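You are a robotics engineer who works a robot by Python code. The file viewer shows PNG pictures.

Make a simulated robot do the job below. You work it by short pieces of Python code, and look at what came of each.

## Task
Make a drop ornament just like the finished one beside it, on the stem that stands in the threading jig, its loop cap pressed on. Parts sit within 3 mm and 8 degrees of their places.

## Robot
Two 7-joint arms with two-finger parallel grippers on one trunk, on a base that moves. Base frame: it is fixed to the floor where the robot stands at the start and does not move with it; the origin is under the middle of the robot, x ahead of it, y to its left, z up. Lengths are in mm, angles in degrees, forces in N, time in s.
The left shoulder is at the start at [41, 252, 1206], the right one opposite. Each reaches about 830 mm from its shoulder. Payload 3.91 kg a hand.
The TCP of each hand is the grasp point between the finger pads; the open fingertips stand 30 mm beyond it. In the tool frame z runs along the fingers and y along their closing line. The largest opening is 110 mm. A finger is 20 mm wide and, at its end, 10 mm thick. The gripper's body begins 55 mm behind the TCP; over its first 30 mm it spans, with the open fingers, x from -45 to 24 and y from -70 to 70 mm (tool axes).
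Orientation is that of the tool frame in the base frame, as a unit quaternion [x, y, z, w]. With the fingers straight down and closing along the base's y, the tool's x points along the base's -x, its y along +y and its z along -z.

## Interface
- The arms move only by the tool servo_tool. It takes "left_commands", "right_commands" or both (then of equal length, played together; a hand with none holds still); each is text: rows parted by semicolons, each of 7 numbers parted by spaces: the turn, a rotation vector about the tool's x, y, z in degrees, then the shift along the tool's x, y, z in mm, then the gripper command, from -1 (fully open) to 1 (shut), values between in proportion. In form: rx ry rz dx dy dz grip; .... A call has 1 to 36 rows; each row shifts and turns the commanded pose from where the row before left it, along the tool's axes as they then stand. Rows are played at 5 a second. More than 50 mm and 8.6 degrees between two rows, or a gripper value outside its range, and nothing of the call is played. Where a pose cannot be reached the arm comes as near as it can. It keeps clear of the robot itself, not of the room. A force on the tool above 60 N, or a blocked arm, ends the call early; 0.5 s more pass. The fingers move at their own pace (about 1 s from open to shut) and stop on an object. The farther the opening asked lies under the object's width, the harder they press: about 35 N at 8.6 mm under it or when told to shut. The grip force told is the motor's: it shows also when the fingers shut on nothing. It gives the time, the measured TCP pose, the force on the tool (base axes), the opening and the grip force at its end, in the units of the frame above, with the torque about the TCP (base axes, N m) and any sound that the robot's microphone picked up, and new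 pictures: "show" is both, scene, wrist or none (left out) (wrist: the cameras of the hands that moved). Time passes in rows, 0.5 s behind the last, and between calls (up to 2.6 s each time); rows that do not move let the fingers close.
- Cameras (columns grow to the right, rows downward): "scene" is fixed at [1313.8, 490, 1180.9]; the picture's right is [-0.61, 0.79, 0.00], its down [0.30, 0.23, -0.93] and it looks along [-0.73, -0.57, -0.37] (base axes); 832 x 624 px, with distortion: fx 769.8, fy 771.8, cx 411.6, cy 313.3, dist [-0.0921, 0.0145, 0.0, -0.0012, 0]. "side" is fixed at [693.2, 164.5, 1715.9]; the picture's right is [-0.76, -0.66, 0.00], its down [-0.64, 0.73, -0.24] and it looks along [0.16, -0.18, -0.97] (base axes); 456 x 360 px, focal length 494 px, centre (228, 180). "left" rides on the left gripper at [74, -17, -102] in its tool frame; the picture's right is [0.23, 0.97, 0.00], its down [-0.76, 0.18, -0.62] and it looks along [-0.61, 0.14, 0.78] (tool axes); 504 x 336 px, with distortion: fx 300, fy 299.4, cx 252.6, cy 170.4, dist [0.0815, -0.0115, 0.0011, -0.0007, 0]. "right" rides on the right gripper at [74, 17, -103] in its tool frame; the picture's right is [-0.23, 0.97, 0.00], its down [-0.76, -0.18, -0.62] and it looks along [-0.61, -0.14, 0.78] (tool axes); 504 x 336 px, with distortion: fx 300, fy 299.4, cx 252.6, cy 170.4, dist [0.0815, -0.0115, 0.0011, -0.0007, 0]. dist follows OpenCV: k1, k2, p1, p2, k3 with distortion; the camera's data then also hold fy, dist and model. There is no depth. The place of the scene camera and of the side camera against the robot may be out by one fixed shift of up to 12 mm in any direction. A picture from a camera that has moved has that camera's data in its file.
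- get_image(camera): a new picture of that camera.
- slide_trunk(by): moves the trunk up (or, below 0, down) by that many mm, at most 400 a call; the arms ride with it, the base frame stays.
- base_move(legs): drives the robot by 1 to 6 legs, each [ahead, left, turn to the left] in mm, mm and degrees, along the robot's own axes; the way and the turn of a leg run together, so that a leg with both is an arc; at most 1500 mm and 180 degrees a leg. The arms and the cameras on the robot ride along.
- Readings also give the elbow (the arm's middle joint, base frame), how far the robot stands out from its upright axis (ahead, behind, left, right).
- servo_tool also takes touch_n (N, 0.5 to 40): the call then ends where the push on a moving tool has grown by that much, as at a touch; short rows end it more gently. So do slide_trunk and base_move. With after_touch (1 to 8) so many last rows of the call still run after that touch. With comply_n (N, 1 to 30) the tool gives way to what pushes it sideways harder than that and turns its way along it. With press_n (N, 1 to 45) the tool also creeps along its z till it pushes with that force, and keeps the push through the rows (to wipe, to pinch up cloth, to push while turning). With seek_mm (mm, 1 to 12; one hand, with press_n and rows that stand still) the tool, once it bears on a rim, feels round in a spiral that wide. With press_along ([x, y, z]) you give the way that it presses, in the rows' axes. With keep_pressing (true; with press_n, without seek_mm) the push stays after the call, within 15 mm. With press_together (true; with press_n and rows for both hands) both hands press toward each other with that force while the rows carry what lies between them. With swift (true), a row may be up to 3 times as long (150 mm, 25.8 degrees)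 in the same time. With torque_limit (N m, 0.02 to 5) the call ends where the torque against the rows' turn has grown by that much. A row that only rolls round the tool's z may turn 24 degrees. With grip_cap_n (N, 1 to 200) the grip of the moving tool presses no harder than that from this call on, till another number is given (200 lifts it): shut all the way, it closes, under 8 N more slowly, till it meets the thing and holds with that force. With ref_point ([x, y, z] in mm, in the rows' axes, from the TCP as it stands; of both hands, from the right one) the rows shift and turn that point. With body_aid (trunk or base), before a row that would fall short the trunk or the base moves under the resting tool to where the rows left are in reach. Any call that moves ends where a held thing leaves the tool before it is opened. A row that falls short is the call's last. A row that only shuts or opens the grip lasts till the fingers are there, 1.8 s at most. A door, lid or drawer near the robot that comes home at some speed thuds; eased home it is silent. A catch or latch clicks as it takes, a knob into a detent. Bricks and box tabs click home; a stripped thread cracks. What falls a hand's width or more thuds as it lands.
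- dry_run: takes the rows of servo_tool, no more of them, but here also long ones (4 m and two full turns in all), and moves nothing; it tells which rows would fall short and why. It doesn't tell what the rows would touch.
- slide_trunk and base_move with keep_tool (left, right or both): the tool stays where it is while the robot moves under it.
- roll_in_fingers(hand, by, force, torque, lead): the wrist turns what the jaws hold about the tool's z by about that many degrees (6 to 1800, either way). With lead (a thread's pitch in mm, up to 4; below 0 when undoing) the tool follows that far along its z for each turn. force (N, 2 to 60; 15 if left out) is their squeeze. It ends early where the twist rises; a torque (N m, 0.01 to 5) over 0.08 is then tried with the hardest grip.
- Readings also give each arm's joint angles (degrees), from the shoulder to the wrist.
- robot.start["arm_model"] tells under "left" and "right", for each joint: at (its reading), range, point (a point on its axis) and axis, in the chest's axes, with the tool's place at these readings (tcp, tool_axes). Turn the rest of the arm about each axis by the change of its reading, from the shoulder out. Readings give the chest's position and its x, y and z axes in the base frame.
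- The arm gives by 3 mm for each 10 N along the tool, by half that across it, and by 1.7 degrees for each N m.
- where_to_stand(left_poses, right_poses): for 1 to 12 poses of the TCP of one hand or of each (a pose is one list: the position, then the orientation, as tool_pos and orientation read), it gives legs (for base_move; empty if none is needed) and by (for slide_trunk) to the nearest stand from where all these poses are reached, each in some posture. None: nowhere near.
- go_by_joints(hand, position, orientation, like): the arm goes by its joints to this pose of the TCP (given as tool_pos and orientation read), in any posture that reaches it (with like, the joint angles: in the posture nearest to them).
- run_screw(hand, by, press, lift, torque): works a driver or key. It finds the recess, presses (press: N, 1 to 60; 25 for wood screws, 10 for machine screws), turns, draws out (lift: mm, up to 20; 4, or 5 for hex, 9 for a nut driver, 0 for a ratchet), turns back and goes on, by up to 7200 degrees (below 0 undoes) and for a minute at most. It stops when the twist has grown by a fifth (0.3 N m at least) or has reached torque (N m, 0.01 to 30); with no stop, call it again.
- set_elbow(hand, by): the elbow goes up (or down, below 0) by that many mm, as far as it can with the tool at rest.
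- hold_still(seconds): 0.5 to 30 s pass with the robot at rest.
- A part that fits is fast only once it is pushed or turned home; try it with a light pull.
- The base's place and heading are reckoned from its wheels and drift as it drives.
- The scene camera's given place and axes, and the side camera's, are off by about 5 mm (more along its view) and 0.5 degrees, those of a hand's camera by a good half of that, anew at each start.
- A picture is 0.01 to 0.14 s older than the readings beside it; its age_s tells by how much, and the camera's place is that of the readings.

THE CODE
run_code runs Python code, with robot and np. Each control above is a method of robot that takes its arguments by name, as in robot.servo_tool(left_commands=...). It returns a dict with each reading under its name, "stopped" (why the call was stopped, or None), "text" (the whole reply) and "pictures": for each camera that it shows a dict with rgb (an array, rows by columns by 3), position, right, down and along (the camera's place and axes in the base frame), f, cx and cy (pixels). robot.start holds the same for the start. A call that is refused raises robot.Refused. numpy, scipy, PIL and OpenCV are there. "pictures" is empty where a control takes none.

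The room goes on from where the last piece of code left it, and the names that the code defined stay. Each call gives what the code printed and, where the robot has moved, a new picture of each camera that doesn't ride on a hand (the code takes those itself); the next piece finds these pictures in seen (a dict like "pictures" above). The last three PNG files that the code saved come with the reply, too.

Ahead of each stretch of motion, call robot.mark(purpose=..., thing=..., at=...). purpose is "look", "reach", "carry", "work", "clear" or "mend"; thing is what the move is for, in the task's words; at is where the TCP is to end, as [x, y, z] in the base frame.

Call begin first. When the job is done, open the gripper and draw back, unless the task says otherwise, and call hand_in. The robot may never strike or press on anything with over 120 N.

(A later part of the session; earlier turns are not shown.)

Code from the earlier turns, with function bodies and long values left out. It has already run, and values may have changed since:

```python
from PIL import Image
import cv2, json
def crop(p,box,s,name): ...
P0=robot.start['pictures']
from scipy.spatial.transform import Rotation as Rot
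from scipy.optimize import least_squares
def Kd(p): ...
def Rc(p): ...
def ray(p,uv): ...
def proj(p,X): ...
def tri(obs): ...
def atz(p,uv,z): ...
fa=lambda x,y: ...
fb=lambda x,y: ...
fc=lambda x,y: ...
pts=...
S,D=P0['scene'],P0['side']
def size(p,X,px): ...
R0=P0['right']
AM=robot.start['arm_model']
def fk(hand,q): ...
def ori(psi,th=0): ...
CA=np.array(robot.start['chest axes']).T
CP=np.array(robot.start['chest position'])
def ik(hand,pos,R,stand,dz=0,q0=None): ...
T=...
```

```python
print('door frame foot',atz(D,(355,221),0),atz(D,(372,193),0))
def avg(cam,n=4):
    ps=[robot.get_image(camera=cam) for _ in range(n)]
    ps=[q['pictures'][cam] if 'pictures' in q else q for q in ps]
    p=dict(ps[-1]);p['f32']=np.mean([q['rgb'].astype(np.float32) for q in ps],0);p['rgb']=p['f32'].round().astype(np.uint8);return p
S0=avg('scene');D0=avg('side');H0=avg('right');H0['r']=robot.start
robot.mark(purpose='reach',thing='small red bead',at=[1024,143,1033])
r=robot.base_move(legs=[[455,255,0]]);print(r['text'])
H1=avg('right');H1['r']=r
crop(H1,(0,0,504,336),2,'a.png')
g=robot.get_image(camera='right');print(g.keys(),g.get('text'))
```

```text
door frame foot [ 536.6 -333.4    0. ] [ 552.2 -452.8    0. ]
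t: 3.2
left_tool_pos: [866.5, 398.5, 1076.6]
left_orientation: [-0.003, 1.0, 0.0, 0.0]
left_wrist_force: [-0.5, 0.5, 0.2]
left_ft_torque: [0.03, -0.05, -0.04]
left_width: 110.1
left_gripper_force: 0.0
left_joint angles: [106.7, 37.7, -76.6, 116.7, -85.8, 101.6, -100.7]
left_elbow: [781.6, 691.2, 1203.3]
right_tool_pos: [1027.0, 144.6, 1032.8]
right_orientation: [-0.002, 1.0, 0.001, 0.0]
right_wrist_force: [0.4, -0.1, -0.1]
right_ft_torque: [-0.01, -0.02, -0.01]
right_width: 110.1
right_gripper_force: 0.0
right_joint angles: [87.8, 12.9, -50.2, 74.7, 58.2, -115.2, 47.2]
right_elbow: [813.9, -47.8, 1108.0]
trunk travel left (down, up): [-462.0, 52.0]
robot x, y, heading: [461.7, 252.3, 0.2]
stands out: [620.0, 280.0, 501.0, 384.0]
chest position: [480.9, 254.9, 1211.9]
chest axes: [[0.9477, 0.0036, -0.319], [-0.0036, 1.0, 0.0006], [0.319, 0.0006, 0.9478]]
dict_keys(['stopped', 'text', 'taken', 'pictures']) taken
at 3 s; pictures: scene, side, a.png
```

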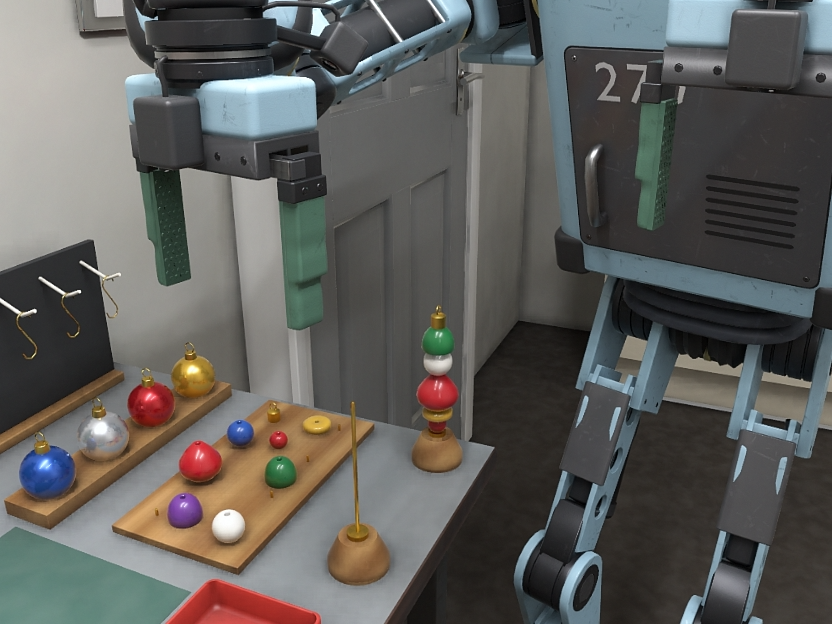

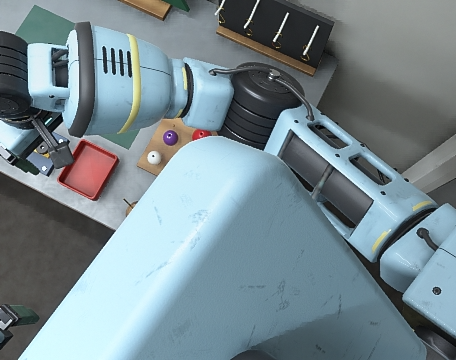

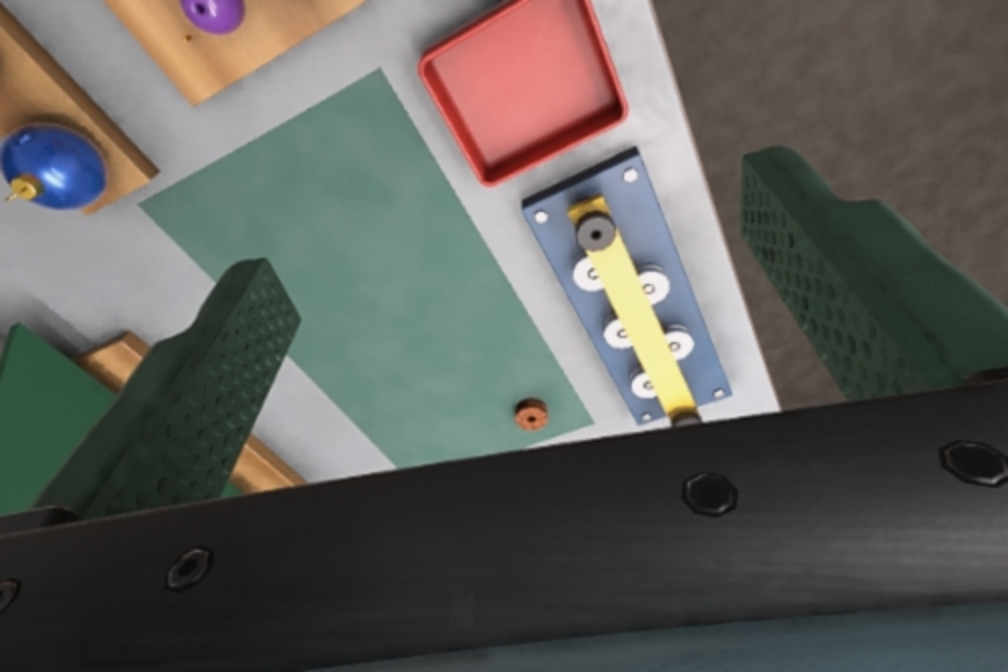

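```python
from scipy.interpolate import PchipInterpolator
from PIL import ImageDraw
S1=avg('scene');S1['r']=r
def pose(r): return np.array(r['right_tool_pos'],float),Rot.from_quat(r['right_orientation']).as_matrix()
print(repr(r['right_tool_pos']),[float(x) for x in r['right_orientation']],[float(x) for x in H1['position']],[float(x) for x in H1['along']])
def gw(w): return float(np.clip(1-2*w/110,-1,1))
def angs(R):
    y=R[:,1];psi=np.degrees(np.arctan2(y[1],y[0]))+90
    return psi,np.degrees(np.arcsin(R[2,0])),np.degrees(np.arcsin(R[2,1]))
def rows_from(p,R,seq):
    out=[]
    for q,Q,g in seq:
        rv=Rot.from_matrix(R.T@Q).as_rotvec(degrees=True);d=R.T@(q-p)
        out.append(' '.join('%.3f'%v for v in [*rv,*d,g]));p,R=q,Q
    return '; '.join(out)
def path(p,R,w,wps,n):
    # wps: (pos,psi,tilt,width); smooth, eased
    a=angs(R);K=np.array([[*p,a[0],a[1],w]]+[[*q,ps,th,ww] for q,ps,th,ww in wps],float)
    s=np.r_[0,np.cumsum(np.linalg.norm(np.diff(K[:,:5],axis=0),axis=1)+1e-3)];f=PchipInterpolator(s/s[-1],K)
    u=np.arange(1,n+1)/n;u=0.35*u+0.65*(3*u*u-2*u**3)
    return [(k[:3],ori(k[3],k[4]),gw(k[5])) for k in f(u)]
def over(p,X,box,s,name,lab=None):
    im=Image.fromarray(p['rgb']).crop(box);im=im.resize((int(im.width*s),int(im.height*s)),Image.BICUBIC);d=ImageDraw.Draw(im)
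    for i,uv in enumerate(np.atleast_2d(proj(p,X))):
        x,y=(uv[0]+.5-box[0])*s,(uv[1]+.5-box[1])*s;d.ellipse([x-1.5,y-1.5,x+1.5,y+1.5],fill=(0,255,255))
        if lab:d.text((x+4,y),lab[i],fill=(0,255,255))
    im.save(name);return im
p,R=pose(r)
tc=R.T@(H1['position']-p);Rtc=Rc(H1)@R;print(tc.tolist(),Rtc.tolist())
def vcam(p,R):
    c={k:v for k,v in H1.items()};M=Rtc@R.T;c.update(position=p+R@tc,right=M[0],down=M[1],along=M[2]);return c
F=np.array([[x,y,30] for x in(-10,10) for y in(-55,55)])
over(S1,p+F@R.T,(140,220,340,345),6,'a.png');over(H1,p+F@R.T,(90,50,420,190),4,'b.png')
W={k:tri([(S,a),(D,b)])[0] for k,(a,b) in pts.items()}
for A in [((945,60,965),140,22),((930,45,950),132,25)]:
    c=vcam(np.array(A[0]),ori(*A[1:]));print({k:proj(c,v).round().tolist() for k,v in W.items()})
sq=path(p,R,110,[((930,45,950),132,25,70)],9)
print(robot.dry_run(right_commands=rows_from(p,R,sq+[(np.array([866,-35,792.]),ori(115,25),0)]))['text'])
```

```text
[1027.0, 144.6, 1032.8] [-0.002, 1.0, 0.001, 0.0] [952.3, 161.5, 1138.8] [0.6099, -0.1392, -0.7802]
[74.63137874310637, 17.410628446857782, -105.96568937155318] [[-0.22707673952848817, 0.9738758047407635, 0.001439203127766506], [-0.7597088110981558, -0.17621482708675199, -0.6259319907582721], [-0.6093264122823981, -0.14322797092508807, 0.7798763181683004]]
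{'stemtip': [357.0, -9.0], 'stembase': [325.0, 27.0], 'sred_hole': [157.0, 126.0], 'yel_hole': [121.0, 91.0], 'red_hole': [206.0, 192.0], 'white_hole': [295.0, 148.0], 'green_hole': [209.0, 117.0], 'blue': [152.0, 164.0], 'purple': [267.0, 188.0], 'captop': [110.0, 137.0], 'modelcap': [19.0, -187.0], 'c1': [277.0, 229.0], 'c2': [328.0, 130.0], 'c3': [104.0, 29.0], 'c4': [77.0, 145.0]}
{'stemtip': [388.0, -40.0], 'stembase': [341.0, 20.0], 'sred_hole': [177.0, 148.0], 'yel_hole': [139.0, 118.0], 'red_hole': [236.0, 209.0], 'white_hole': [325.0, 151.0], 'green_hole': [230.0, 131.0], 'blue': [177.0, 187.0], 'purple': [300.0, 197.0], 'captop': [131.0, 165.0], 'modelcap': [19.0, -158.0], 'c1': [314.0, 241.0], 'c2': [356.0, 128.0], 'c3': [117.0, 59.0], 'c4': [100.0, 179.0]}
every row is in reach
at 3 s; pictures: scene, side, a.png, b.png
```

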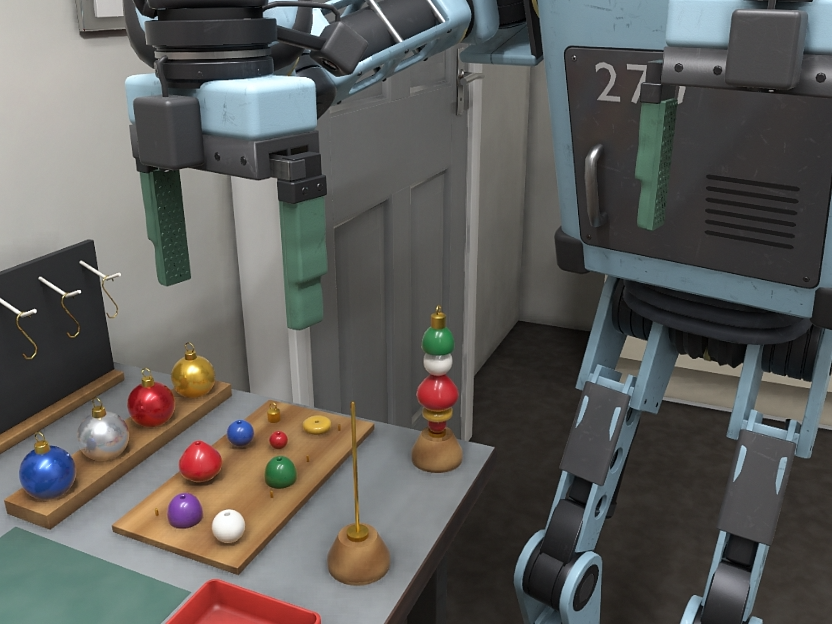

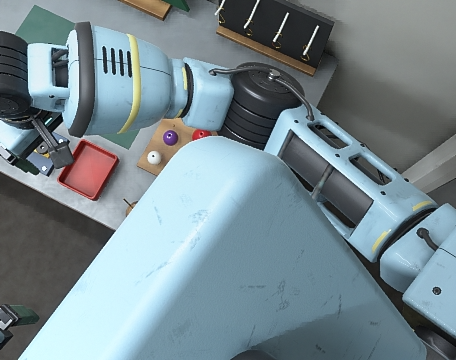

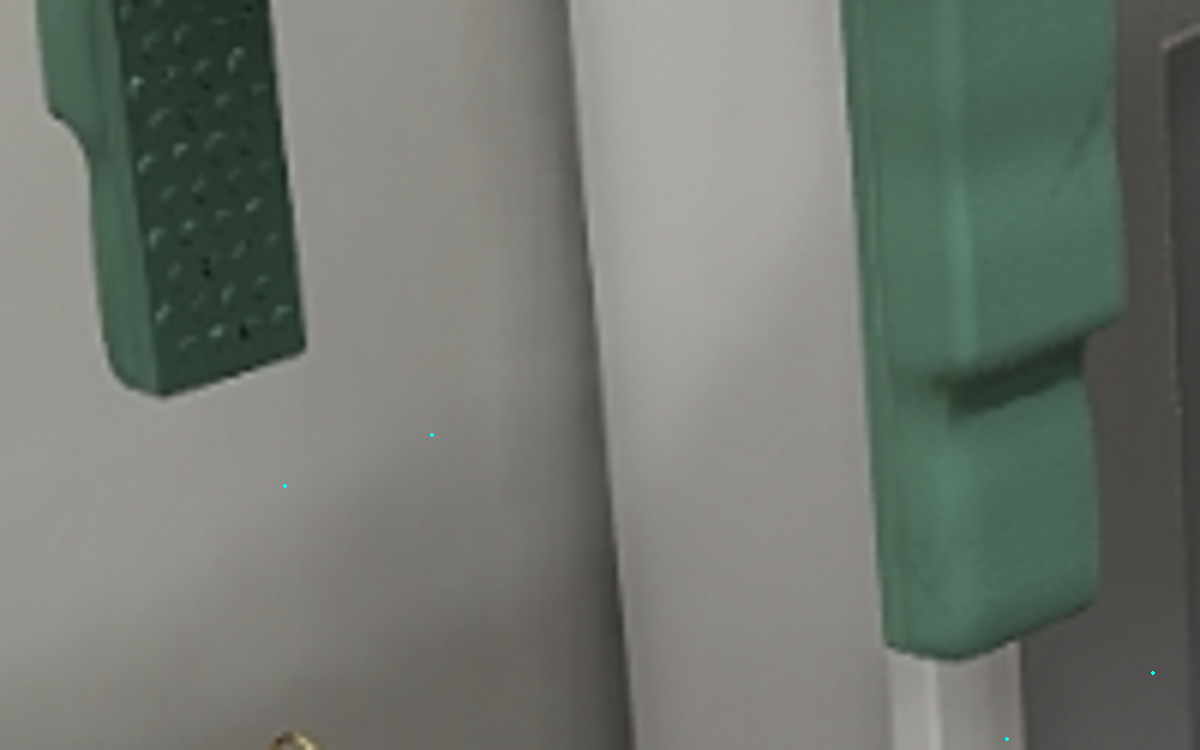

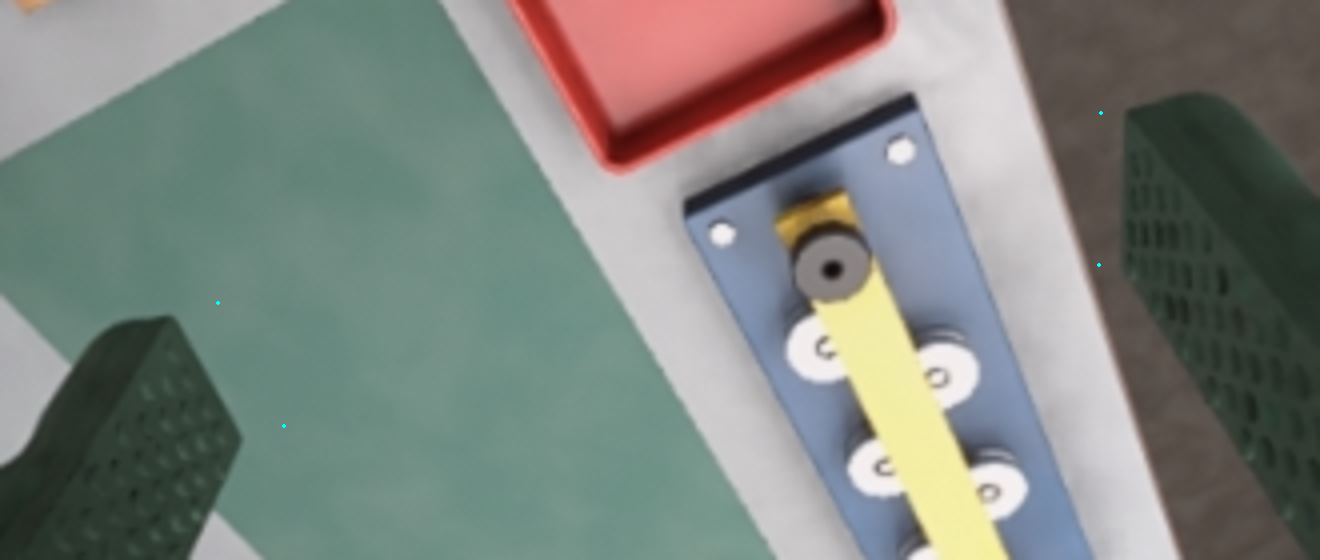

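```python
V=[dict(r=r,h=H1,s=S1)]
def snap(r,n=4):
    v=dict(r=r,h=avg('right',n),s=avg('scene',n));V.append(v)
    p,R=pose(r);print('V',len(V)-1,'t',r['t'],'pos',p,'ang',np.round(angs(R),2).tolist(),'w',r['right_width'],'gf',r['right_gripper_force'],'F',r['right_wrist_force'],'stop',r['stopped'],'tc',(R.T@(v['h']['position']-p)).round(2).tolist(),r['chest position'],r['robot x, y, heading'])
    return v
sq=path(p,R,110,[((948,76,965),140,22,80)],9)
robot.mark(purpose='reach',thing='small red bead',at=[866,-35,790])
r=robot.servo_tool(right_commands=rows_from(p,R,sq));print(r['text'])
v=snap(r);crop(v['h'],(0,0,504,336),2.5,'a.png')
print([robot.get_image(camera='right')['pictures']['right']['position'].tolist() for _ in range(3)])
```

```text
t: 5.3
left_tool_pos: [868.1, 399.5, 1077.9]
left_orientation: [-0.003, 1.0, 0.0, 0.0]
left_wrist_force: [0.7, -0.3, -0.1]
left_ft_torque: [-0.01, -0.01, -0.02]
left_width: 110.1
left_gripper_force: 0.0
left_joint angles: [106.7, 37.7, -76.7, 116.7, -85.8, 101.5, -100.7]
left_elbow: [782.2, 691.1, 1204.8]
right_tool_pos: [950.6, 76.1, 965.2]
right_orientation: [0.335, 0.923, 0.065, -0.176]
right_wrist_force: [-0.5, 0.6, -0.7]
right_ft_torque: [-0.02, 0.0, -0.04]
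right_width: 81.4
right_gripper_force: 0.1
right_joint angles: [84.0, 35.1, -63.3, 86.7, 91.0, -101.1, 89.2]
right_elbow: [770.9, -163.1, 1098.6]
right joints allow a turn about the tool's z of: [80.0, -260.0]
trunk travel left (down, up): [-462.0, 52.0]
robot x, y, heading: [460.1, 253.3, 0.3]
stands out: [604.0, 280.0, 501.0, 501.0]
chest position: [482.9, 256.0, 1212.8]
chest axes: [[0.9477, 0.0035, -0.3191], [-0.0036, 1.0, 0.0002], [0.3191, 0.001, 0.9477]]
V 1 t 5.3 pos [950.6  76.1 965.2] ang [140.08, 21.63, 0.12] w 81.4 gf 0.1 F [-0.5, 0.6, -0.7] stop None tc [74.96, 17.23, -102.01] [482.9, 256.0, 1212.8] [460.1, 253.3, 0.3]
[[936.9, 109.7, 1087.7], [936.9, 109.7, 1087.7], [936.9, 109.7, 1087.7]]
at 5 s; pictures: scene, side, a.png
```

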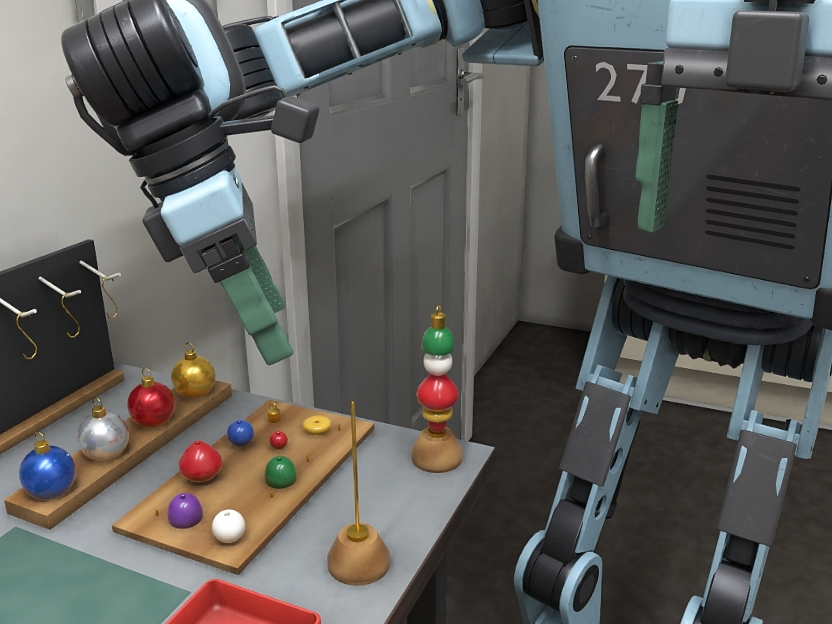

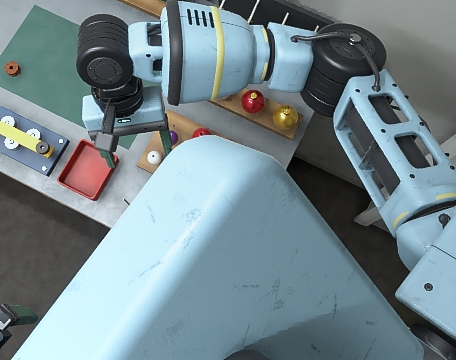

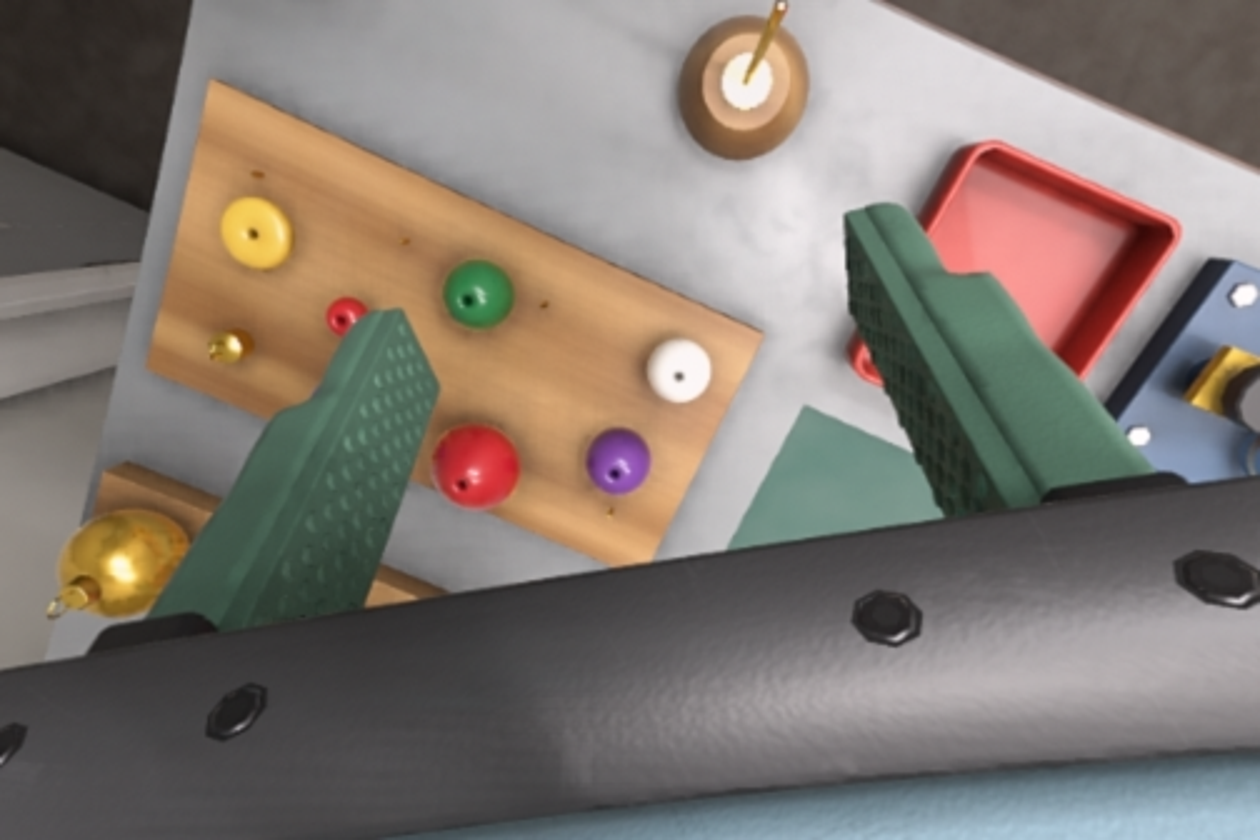

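```python
def vline(obs):
    A=[];b=[]
    for p_,uv in obs:
        o,v_=ray(p_,uv);n=np.array([-v_[1],v_[0]]);n/=np.linalg.norm(n);A.append(n);b.append(n@o[:2])
    return np.linalg.lstsq(np.array(A),np.array(b),rcond=None)[0]
X=[[536.6,-333.4,z] for z in range(0,1500,100)]+[[552,-452.8,z] for z in range(0,1500,100)]
over(S0,X,(150,0,560,450),2,'a.png');over(avg('side'),X+[r['right_elbow']],(250,0,456,300),4,'b.png');over(V[1]['h'],X[:9],(0,0,200,250),4,'c.png')
```

```text
at 5 s; pictures: a.png, b.png, c.png
```

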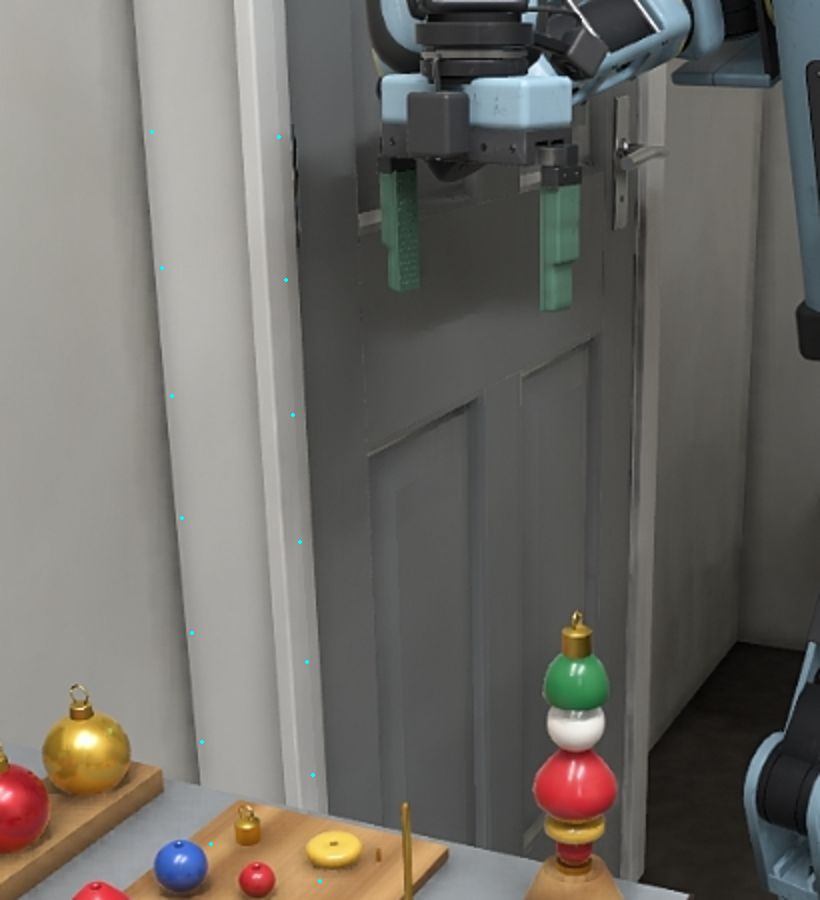

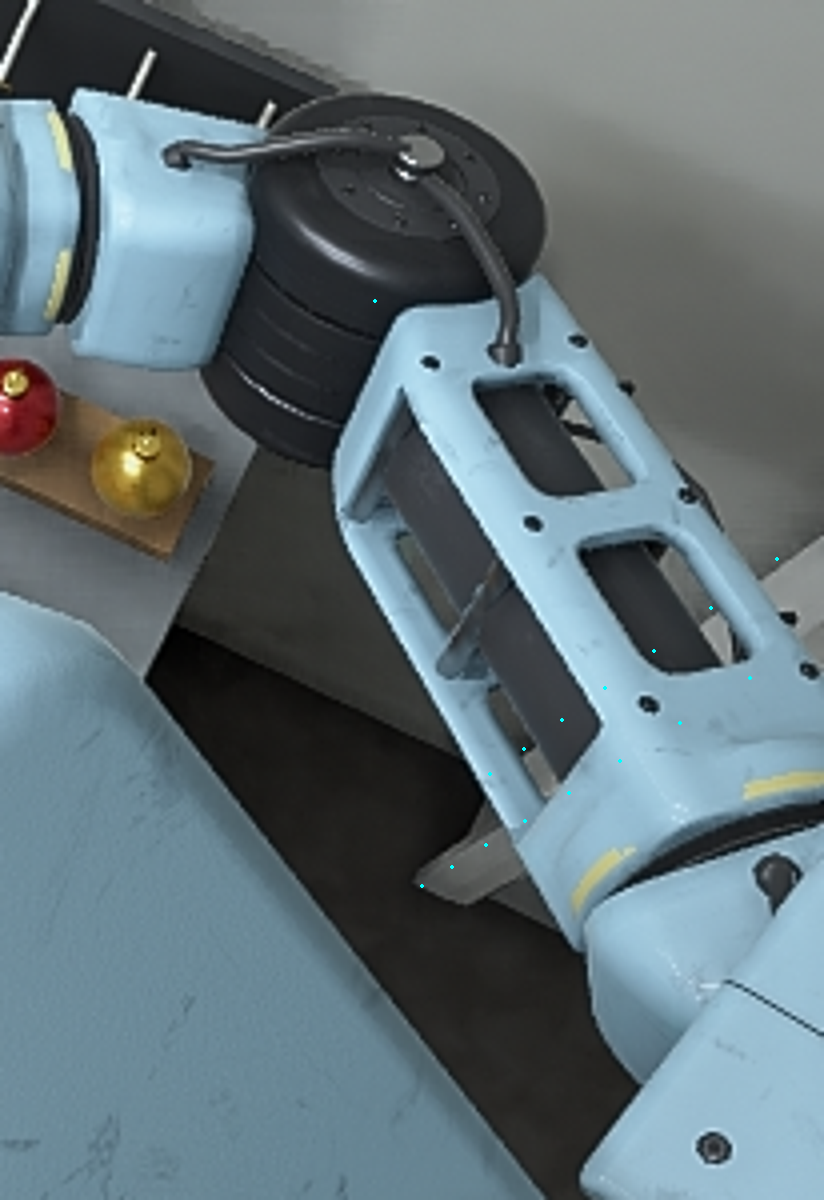

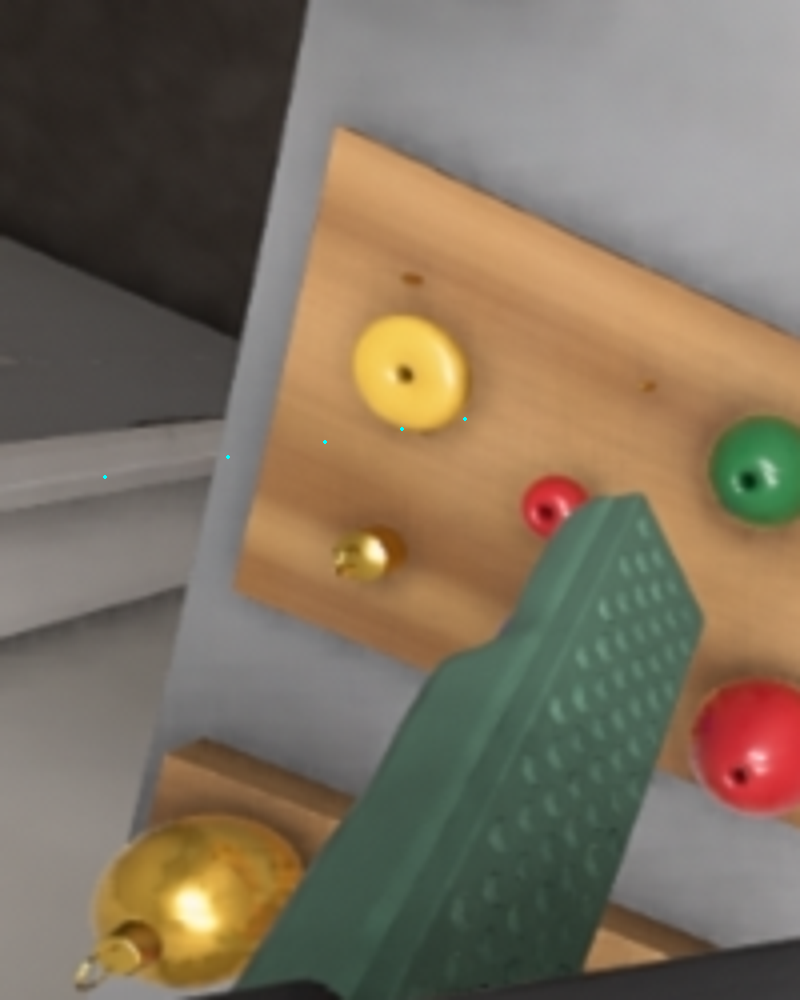

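```python
from scipy.ndimage import gaussian_filter, map_coordinates
def dark(p,uv,rad=2.5,sig=1.0):
    g=p['f32'].max(2);g=gaussian_filter(g,sig*0.7)
    xs=np.arange(-rad,rad+.01,.1);X,Y=np.meshgrid(xs+uv[0],xs+uv[1])
    Z=map_coordinates(g,[Y,X],order=3);i=np.unravel_index(Z.argmin(),Z.shape);return np.array([X[i],Y[i]])
def corner(p,uv,w=4):
    best=None
    f=p['f32'];x,y=int(round(uv[0])),int(round(uv[1]));pt=f[max(y-w,0):y+w+1,max(x-w,0):x+w+1].reshape(-1,3)
    a=np.linalg.svd(pt-pt.mean(0),full_matrices=False)[2][0];g=(f@a).astype(np.float32)
    return cv2.cornerSubPix(g,np.array([[uv]],np.float32),(w,w),(1,1),(3,50,1e-3))[0,0].astype(float)
def montage(items,name,h=12,s=8,nc=7):
    n=len(items);w=2*h*s;im=Image.new('RGB',(w*min(n,nc),w*((n+nc-1)//nc)));d=ImageDraw.Draw(im)
    for i,(p,k,uv) in enumerate(items):
        x0,y0=int(round(uv[0]))-h,int(round(uv[1]))-h;ox,oy=w*(i%nc),w*(i//nc)
        im.paste(Image.fromarray(p['rgb']).crop((x0,y0,x0+2*h,y0+2*h)).resize((w,w),Image.BICUBIC),(ox,oy))
        x,y=ox+(uv[0]+.5-x0)*s,oy+(uv[1]+.5-y0)*s;d.ellipse([x-1.5,y-1.5,x+1.5,y+1.5],fill=(0,255,255));d.text((ox+3,oy+3),k,fill=(0,255,255))
    im.save(name)
HOLES=['sred_hole','yel_hole','red_hole','white_hole','green_hole','blue','purple'];CORN=['c1','c2','c3','c4','mat1','mat2']
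def refine(p,k,uv):
    if k in HOLES: return dark(p,uv)
    if k in CORN or k[0]=='F': return corner(p,uv)
    return np.array(uv,float)
OS={k:np.array(a) for k,(a,b) in pts.items()};OD={k:refine(D0,k,b) for k,(a,b) in pts.items()}
OS['mat1']=corner(S0,(190,591.5));OS['mat2']=corner(S0,(16,527));OD['mat1']=corner(D0,(128.3,149.3));OD['mat2']=corner(D0,(173.5,68.5))
f25=lambda x,y:(x/2.5-.5,y/2.5-.5);f2=lambda x,y:(x/2-.5,y/2-.5)
# finger corners F<x sign><y sign>
o1={'stemtip':f25(781,6),'stembase':f25(747,81),'sred_hole':f25(341,319),'yel_hole':f25(253,233),'red_hole':f25(462,484),'white_hole':f25(679,376),'green_hole':f25(468,300),'purple':f25(615,473),'c2':f25(764,333),'c3':f25(210,79),'c4':f25(146,367),'mat1':f25(805,404),'F+-':f25(401,308),'F--':f25(440,387),'F++':f25(844,213)}
V[1]['o']={k:refine(V[1]['h'],k,u) for k,u in o1.items()}
f4=lambda x,y:(90+x/4-.5,50+y/4-.5)
o0={'purple':f2(200,8),'c1':f2(195,105),'mat1':f2(381,68),'mat2':f2(139,205),'F+-':f4(172,316),'F--':f4(242,439),'F++':f4(1126,110),'F-+':f4(1124,268)}
V[0]['o']={k:refine(V[0]['h'],k,u) for k,u in o0.items()}
f6=lambda x,y:(140+x/6-.5,220+y/6-.5)
V[0]['so']={'F--':np.array(f6(163,398)),'F+-':np.array(f6(307,351)),'F-+':np.array(f6(885,645))}
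V[1]['so']={}
montage([(V[i]['h'],k,u) for i in(0,1) for k,u in V[i]['o'].items()],'a.png')
montage([(S0,k,u) for k,u in OS.items()]+[(D0,k,u) for k,u in OD.items()],'b.png')
crop(V[1]['s'],(210,250,320,375),8,'c.png')
```

```text
at 5 s; pictures: a.png, b.png, c.png
```

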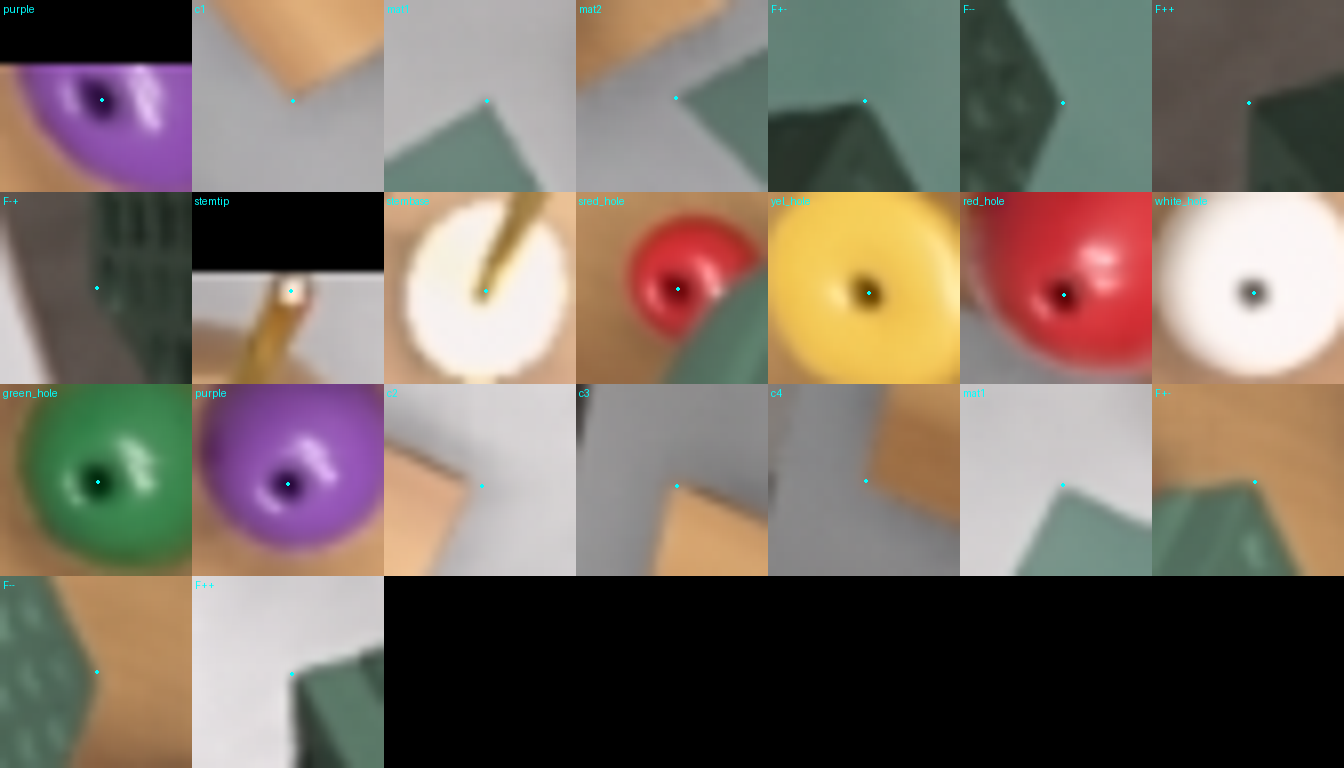

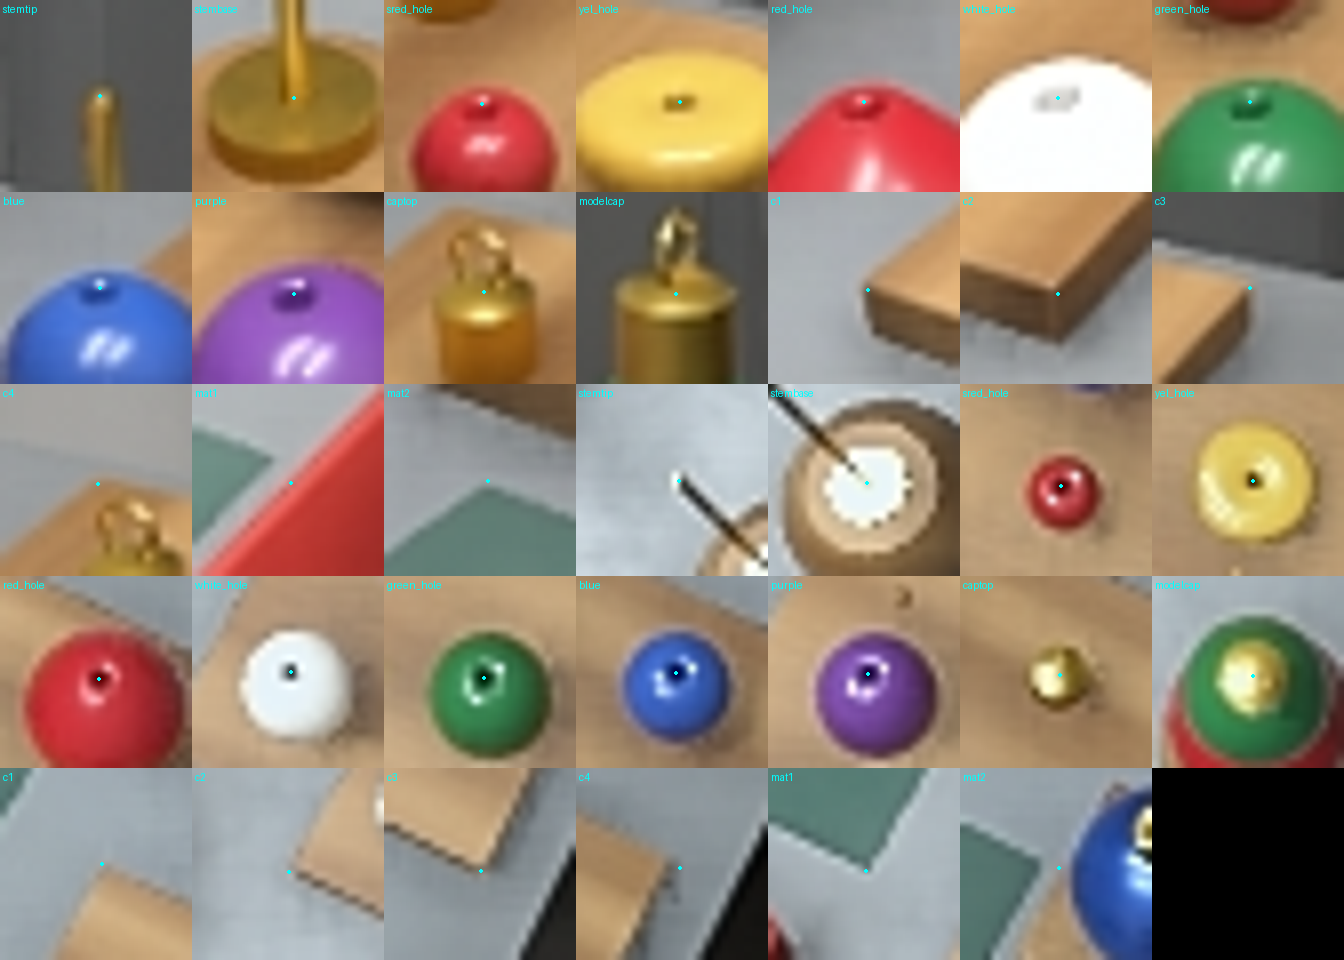

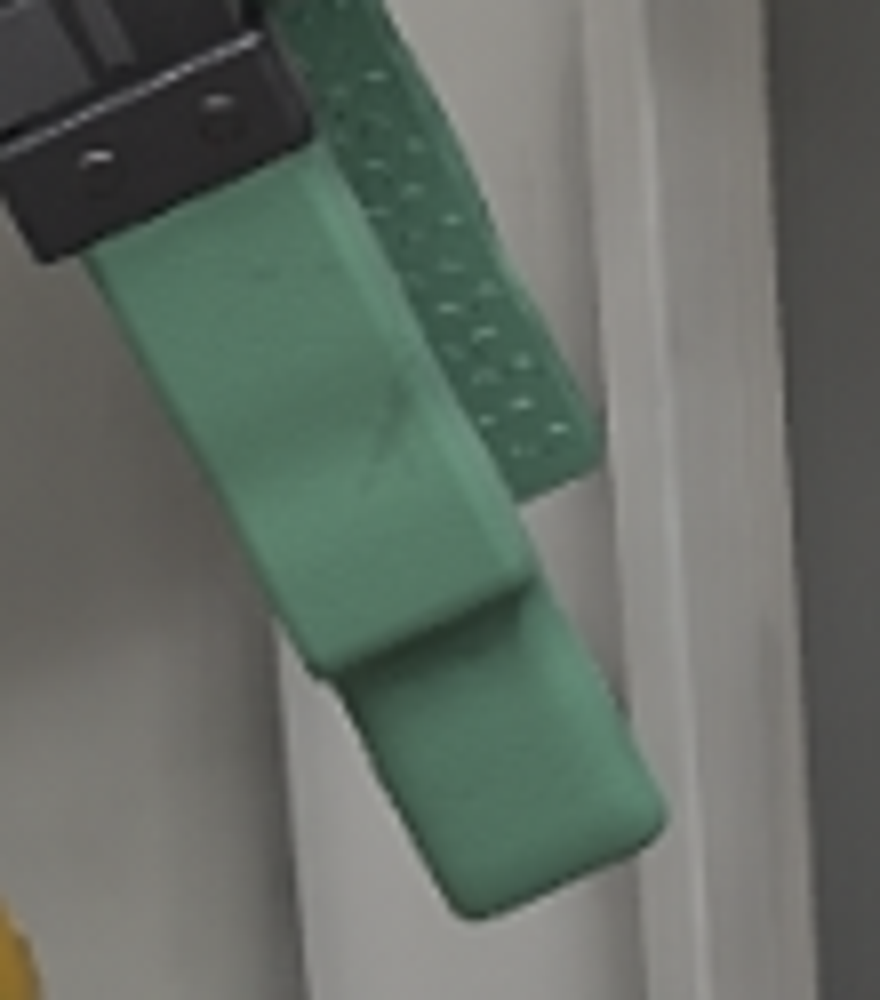

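```python
OS['mat1']=OS['mat1']+np.array([-16,-24])/8;OD['mat2']=OD['mat2']+np.array([-18,-5])/8;OD['c4']=OD['c4']+np.array([-9,-5])/8
OS['c2']=OS['c2']+np.array([-1,-4])/8
V[1]['o']['c2']+=np.array([-9,0])/8
V[1]['so']={'F+-':np.array([210+610/8-.5,250+458/8-.5])}
def mkcam(base,pos,M):
    c=dict(base);c.update(position=np.array(pos),right=M[0],down=M[1],along=M[2]);return c
def fproj(K,d,pos,M,X):
    Y=(X-pos)@M.T;x=Y[:,0]/Y[:,2];y=Y[:,1]/Y[:,2];r2=x*x+y*y;k=1+d[0]*r2+d[1]*r2*r2
    return np.c_[K[0,0]*(x*k+2*d[2]*x*y+d[3]*(r2+2*x*x))+K[0,2],K[1,1]*(y*k+d[2]*(r2+2*y*y)+2*d[3]*x*y)+K[1,2]]
rv=lambda a:cv2.Rodrigues(np.radians(np.array(a,float)))[0]
def fpt(k,w): return np.array([(10 if k[1]=='+' else -10),(w/2 if k[2]=='+' else -w/2),30.])
tc0=np.array([74.7,17.,-103.5]);KH=Kd(H1);KS=Kd(S0);KD=Kd(D0);RS0=Rc(S0);RD0=Rc(D0)
for k in ['mat1','mat2']:W[k]=tri([(S,OS[k]),(D,OD[k])])[0]
SIG={'captop':1.0,'modelcap':1.0,'c1':.5,'c2':.5,'c3':.5,'c4':.5,'F-+':1.}
def BA(verbose=True):
    global tcE,RtcE,SC,DC
    names=list(W);vs=[v for v in V if 'o' in v];nv=len(vs)
    x0=np.r_[np.zeros(18+7*nv),np.concatenate([W[k] for k in names])]
    pr=[pose(v['r']) for v in vs]
    def un(x):
        return (S0['position']+x[0:3],RS0@rv(x[3:6])),(D0['position']+x[6:9],RD0@rv(x[9:12])),(tc0+x[12:15],Rtc@rv(x[15:18])),[(pr[i][0]+x[18+7*i:21+7*i],rv(x[21+7*i:24+7*i])@pr[i][1],vs[i]['r']['right_width']+x[24+7*i]) for i in range(nv)],dict(zip(names,x[18+7*nv:].reshape(-1,3)))
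    def f(x,rep=False):
        s,d,m,ps,P=un(x);o=[x[0:3]/12,x[3:6]/.5,x[6:9]/12,x[9:12]/.5,x[12:15]/3,x[15:18]/.3]
        def add(tag,K,c,ob,X):
            if not ob:return
            e=fproj(*K,*c,np.array(X))-np.array(list(ob.values()));o.append((e/np.array([SIG.get(k,.35) for k in ob])[:,None]).ravel())
            if rep:print(tag,'rms %.2f'%np.sqrt((e**2).mean()),{k:u.round(1).tolist() for k,u in zip(ob,e) if np.abs(u).max()>.6})
        add('S',KS,s,OS,[P[k] for k in OS]);add('D',KD,d,OD,[P[k] for k in OD])
        for i,(v,(p,R,w)) in enumerate(zip(vs,ps)):
            o+= [x[18+7*i:21+7*i]/1.0,x[21+7*i:24+7*i]/.12,x[24+7*i:25+7*i]/.2,(p+R@tc0-v['h']['position'])/1.2]
            g=lambda k:p+R@fpt(k,w) if k[0]=='F' else P[k]
            add('h%d'%i,KH,(p+R@m[0],m[1]@R.T),v['o'],[g(k) for k in v['o']]);add('s%d'%i,KS,s,v.get('so'),[g(k) for k in v.get('so',{})])
        zb=np.array([P[k][2] for k in['c1','c2','c3','c4']]);o+=[(zb-zb.mean())/.1,[(P['mat1'][2]-P['mat2'][2])/.1]]
        return np.concatenate(o)
    sol=least_squares(f,x0,loss='soft_l1',f_scale=1.5,x_scale='jac');s,d,m,ps,P=un(sol.x);f(sol.x,verbose)
    W.update(P);tcE,RtcE=m;SC=mkcam(S0,*s);DC=mkcam(D0,*d)
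    for v,(p,R,w) in zip(vs,ps): v['p'],v['R']=p,R;v['c']=hcam(v['h'],p,R)
    if verbose:
        print('cams',sol.x[:18].round(2).tolist());print(sol.x[18:18+7*nv].reshape(-1,7).round(2).tolist())
        for k in names:print(k,W[k],end='; ')
        print()
def hcam(h,p,R): return mkcam(h,p+R@tcE,RtcE@R.T)
def scam(s): return mkcam(s,SC['position'],Rc(SC))
BA()
```

```text
S rms 0.17 {}
D rms 0.15 {}
h0 rms 0.58 {'F+-': [-0.4, -0.7], 'F--': [0.4, 0.8], 'F-+': [-0.9, 1.6]}
s0 rms 0.66 {'F+-': [1.1, -0.3], 'F-+': [-1.1, 0.1]}
h1 rms 0.44 {'F+-': [-0.1, -0.8], 'F--': [0.9, 1.8]}
s1 rms 0.24 {}
cams [-11.11, 5.49, -10.14, -0.05, 0.17, -0.02, 0.28, -3.08, -15.8, 0.16, -0.29, -0.07, -4.8, 0.64, 7.67, -0.0, -0.04, 0.21]
[[-0.02, -0.09, 0.44, 0.03, 0.08, 0.01, 0.05], [-0.14, 0.54, -0.06, -0.03, -0.02, -0.02, 0.56]]
stemtip [929.5 148.1 893.3]; stembase [929.5 148.2 774.4]; sred_hole [853.3 -27.6 765.6]; yel_hole [802.7 -23.  757.2]; red_hole [936.9 -46.  787.2]; white_hole [980.4  46.8 773.9]; green_hole [892.3  16.3 772.1]; blue [873.5 -62.5 775. ]; purple [986.9  -5.7 771.6]; captop [817.7 -73.6 759.9]; modelcap [761.9 105.  897.7]; c1 [1034.7  -49.2  747.5]; c2 [1000.7   80.4  747.5]; c3 [756.   17.  747.5]; c4 [ 789.  -113.   747.5]; mat1 [1037.8   66.4  740.6]; mat2 [1087.2 -125.3  740.6];
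at 5 s; pictures: none, as the robot has not moved
```

```python
CMD=[np.array([948,76,965.]),ori(140,22),80]
def go(wps,n,frm=None,tail=[],**kw):
    global CMD
    p,R=(CMD[0],CMD[1]) if frm is None else frm
    sq=path(p,R,CMD[2],wps,n)
    return play(sq+[(sq[-1][0],sq[-1][1],gw(w)) for w in tail],frm,**kw)
def play(sq,frm=None,**kw):
    global CMD
    p,R=(CMD[0],CMD[1]) if frm is None else frm
    r=robot.servo_tool(right_commands=rows_from(p,R,sq),**kw)
    CMD=[sq[-1][0],sq[-1][1],(1-sq[-1][2])*55];r['cmd']=list(CMD)
    print('cmd',CMD[0],'elbow',r['right_elbow'],'T',r['right_ft_torque'],[l for l in r['text'].split('\n') if not l.startswith(('left_','right_','t:','trunk','robot x','stands','chest','right joints'))])
    return r
G=np.array([853.3,-27.6,756.5])-ori(118,22)@[-1,0,25.8];print(G)
robot.mark(purpose='reach',thing='small red bead',at=G.tolist())
r=go([(G+[12,14,95],122,22,40),(G+[0,0,55],118,22,30)],10)
v=snap(r);over(hcam(v['h'],*pose(r)),list(W.values()),(0,0,504,336),2.5,'a.png',list(W))
```

```text
[857.4 -35.3 780.8]
cmd [857.4 -35.3 835.8] elbow [643.0, -270.2, 1071.2] T [-0.01, 0.01, 0.0] []
V 2 t 7.9 pos [858.7 -34.2 835.7] ang [118.25, 21.76, 0.01] w 29.0 gf 0.0 F [0.2, 0.1, -0.4] stop None tc [72.86, 17.28, -102.16] [483.1, 256.2, 1212.8] [460.1, 253.3, 0.3]
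at 8 s; pictures: scene, side, a.png
```

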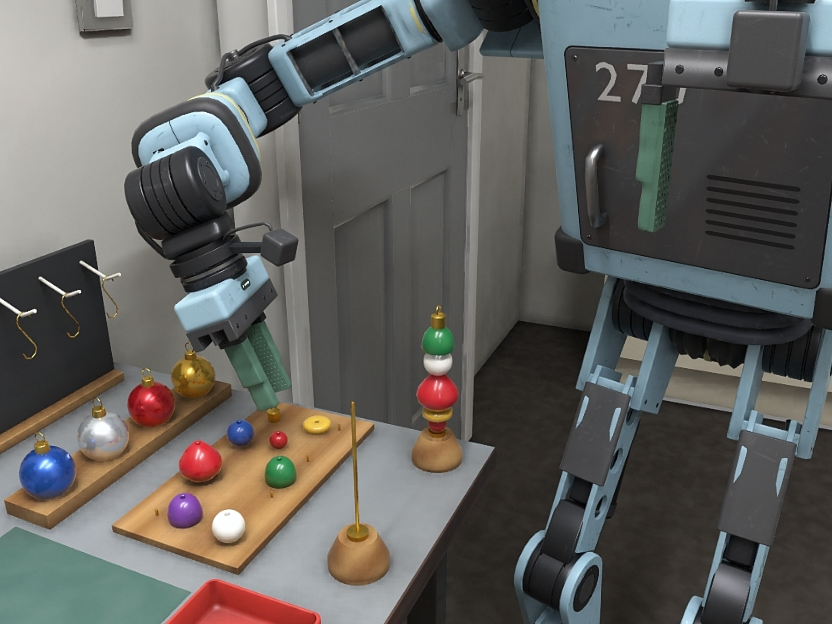

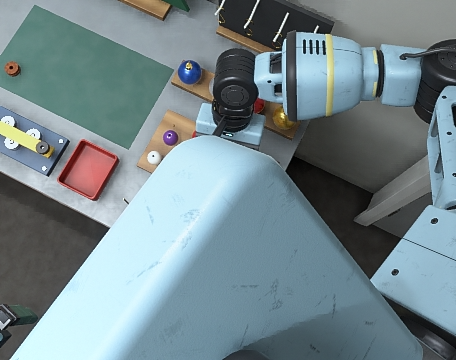

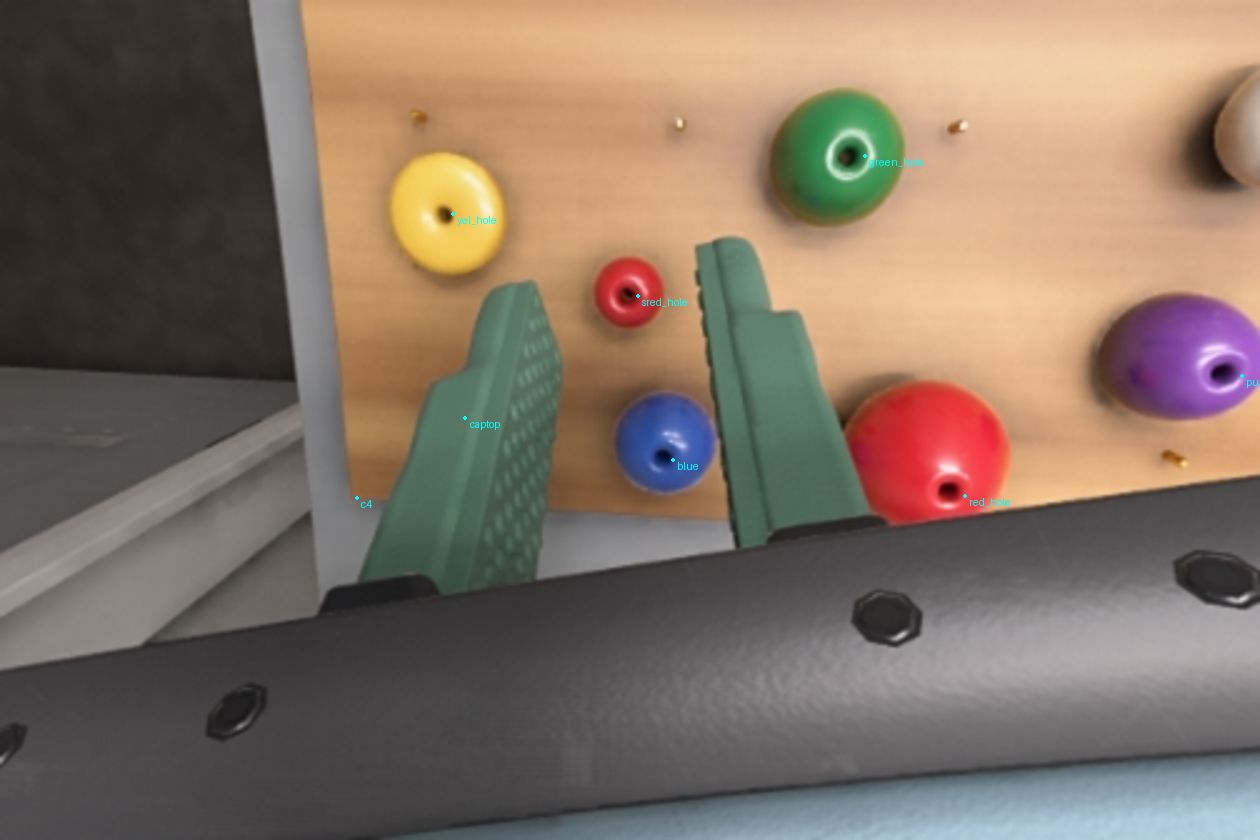

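```python
def holec(p,uv,rad):
    # centre of the dark bore by weighted centroid
    g=p['f32'].max(2);uv=np.array(uv,float)
    xs=np.arange(-rad,rad+.01,.2);X,Y=np.meshgrid(xs,xs);m=X**2+Y**2<=rad**2
    for _ in range(6):
        Z=map_coordinates(g,[Y+uv[1],X+uv[0]],order=3);ring=Z[m&(X**2+Y**2>(rad*.85)**2)]
        lo=Z[m].min();hi=np.percentile(ring,20);w=np.clip((lo+.75*(hi-lo)-Z)/(.35*(hi-lo)+1e-6),0,1)*m
        uv=uv+[(w*X).sum()/w.sum(),(w*Y).sum()/w.sum()]
    return uv
v=V[2]
v['o']={k:holec(v['h'],f25(*u),6.5) for k,u in {'sred_hole':(627,294),'yel_hole':(445,214),'red_hole':(948,490),'green_hole':(848,157),'purple':(1223,371),'blue':(664,457)}.items()}
v['o'].update({k:corner(v['h'],f25(*u),3) for k,u in {'c4':(349,498),'F+-':(536,279),'F++':(695,246)}.items()})
montage([(v['h'],k,u) for k,u in v['o'].items()],'a.png')
crop(v['s'],(215,315,305,420),10,'b.png');crop(v['h'],(180,85,330,200),8,'c.png')
```

```text
at 8 s; pictures: a.png, b.png, c.png
```

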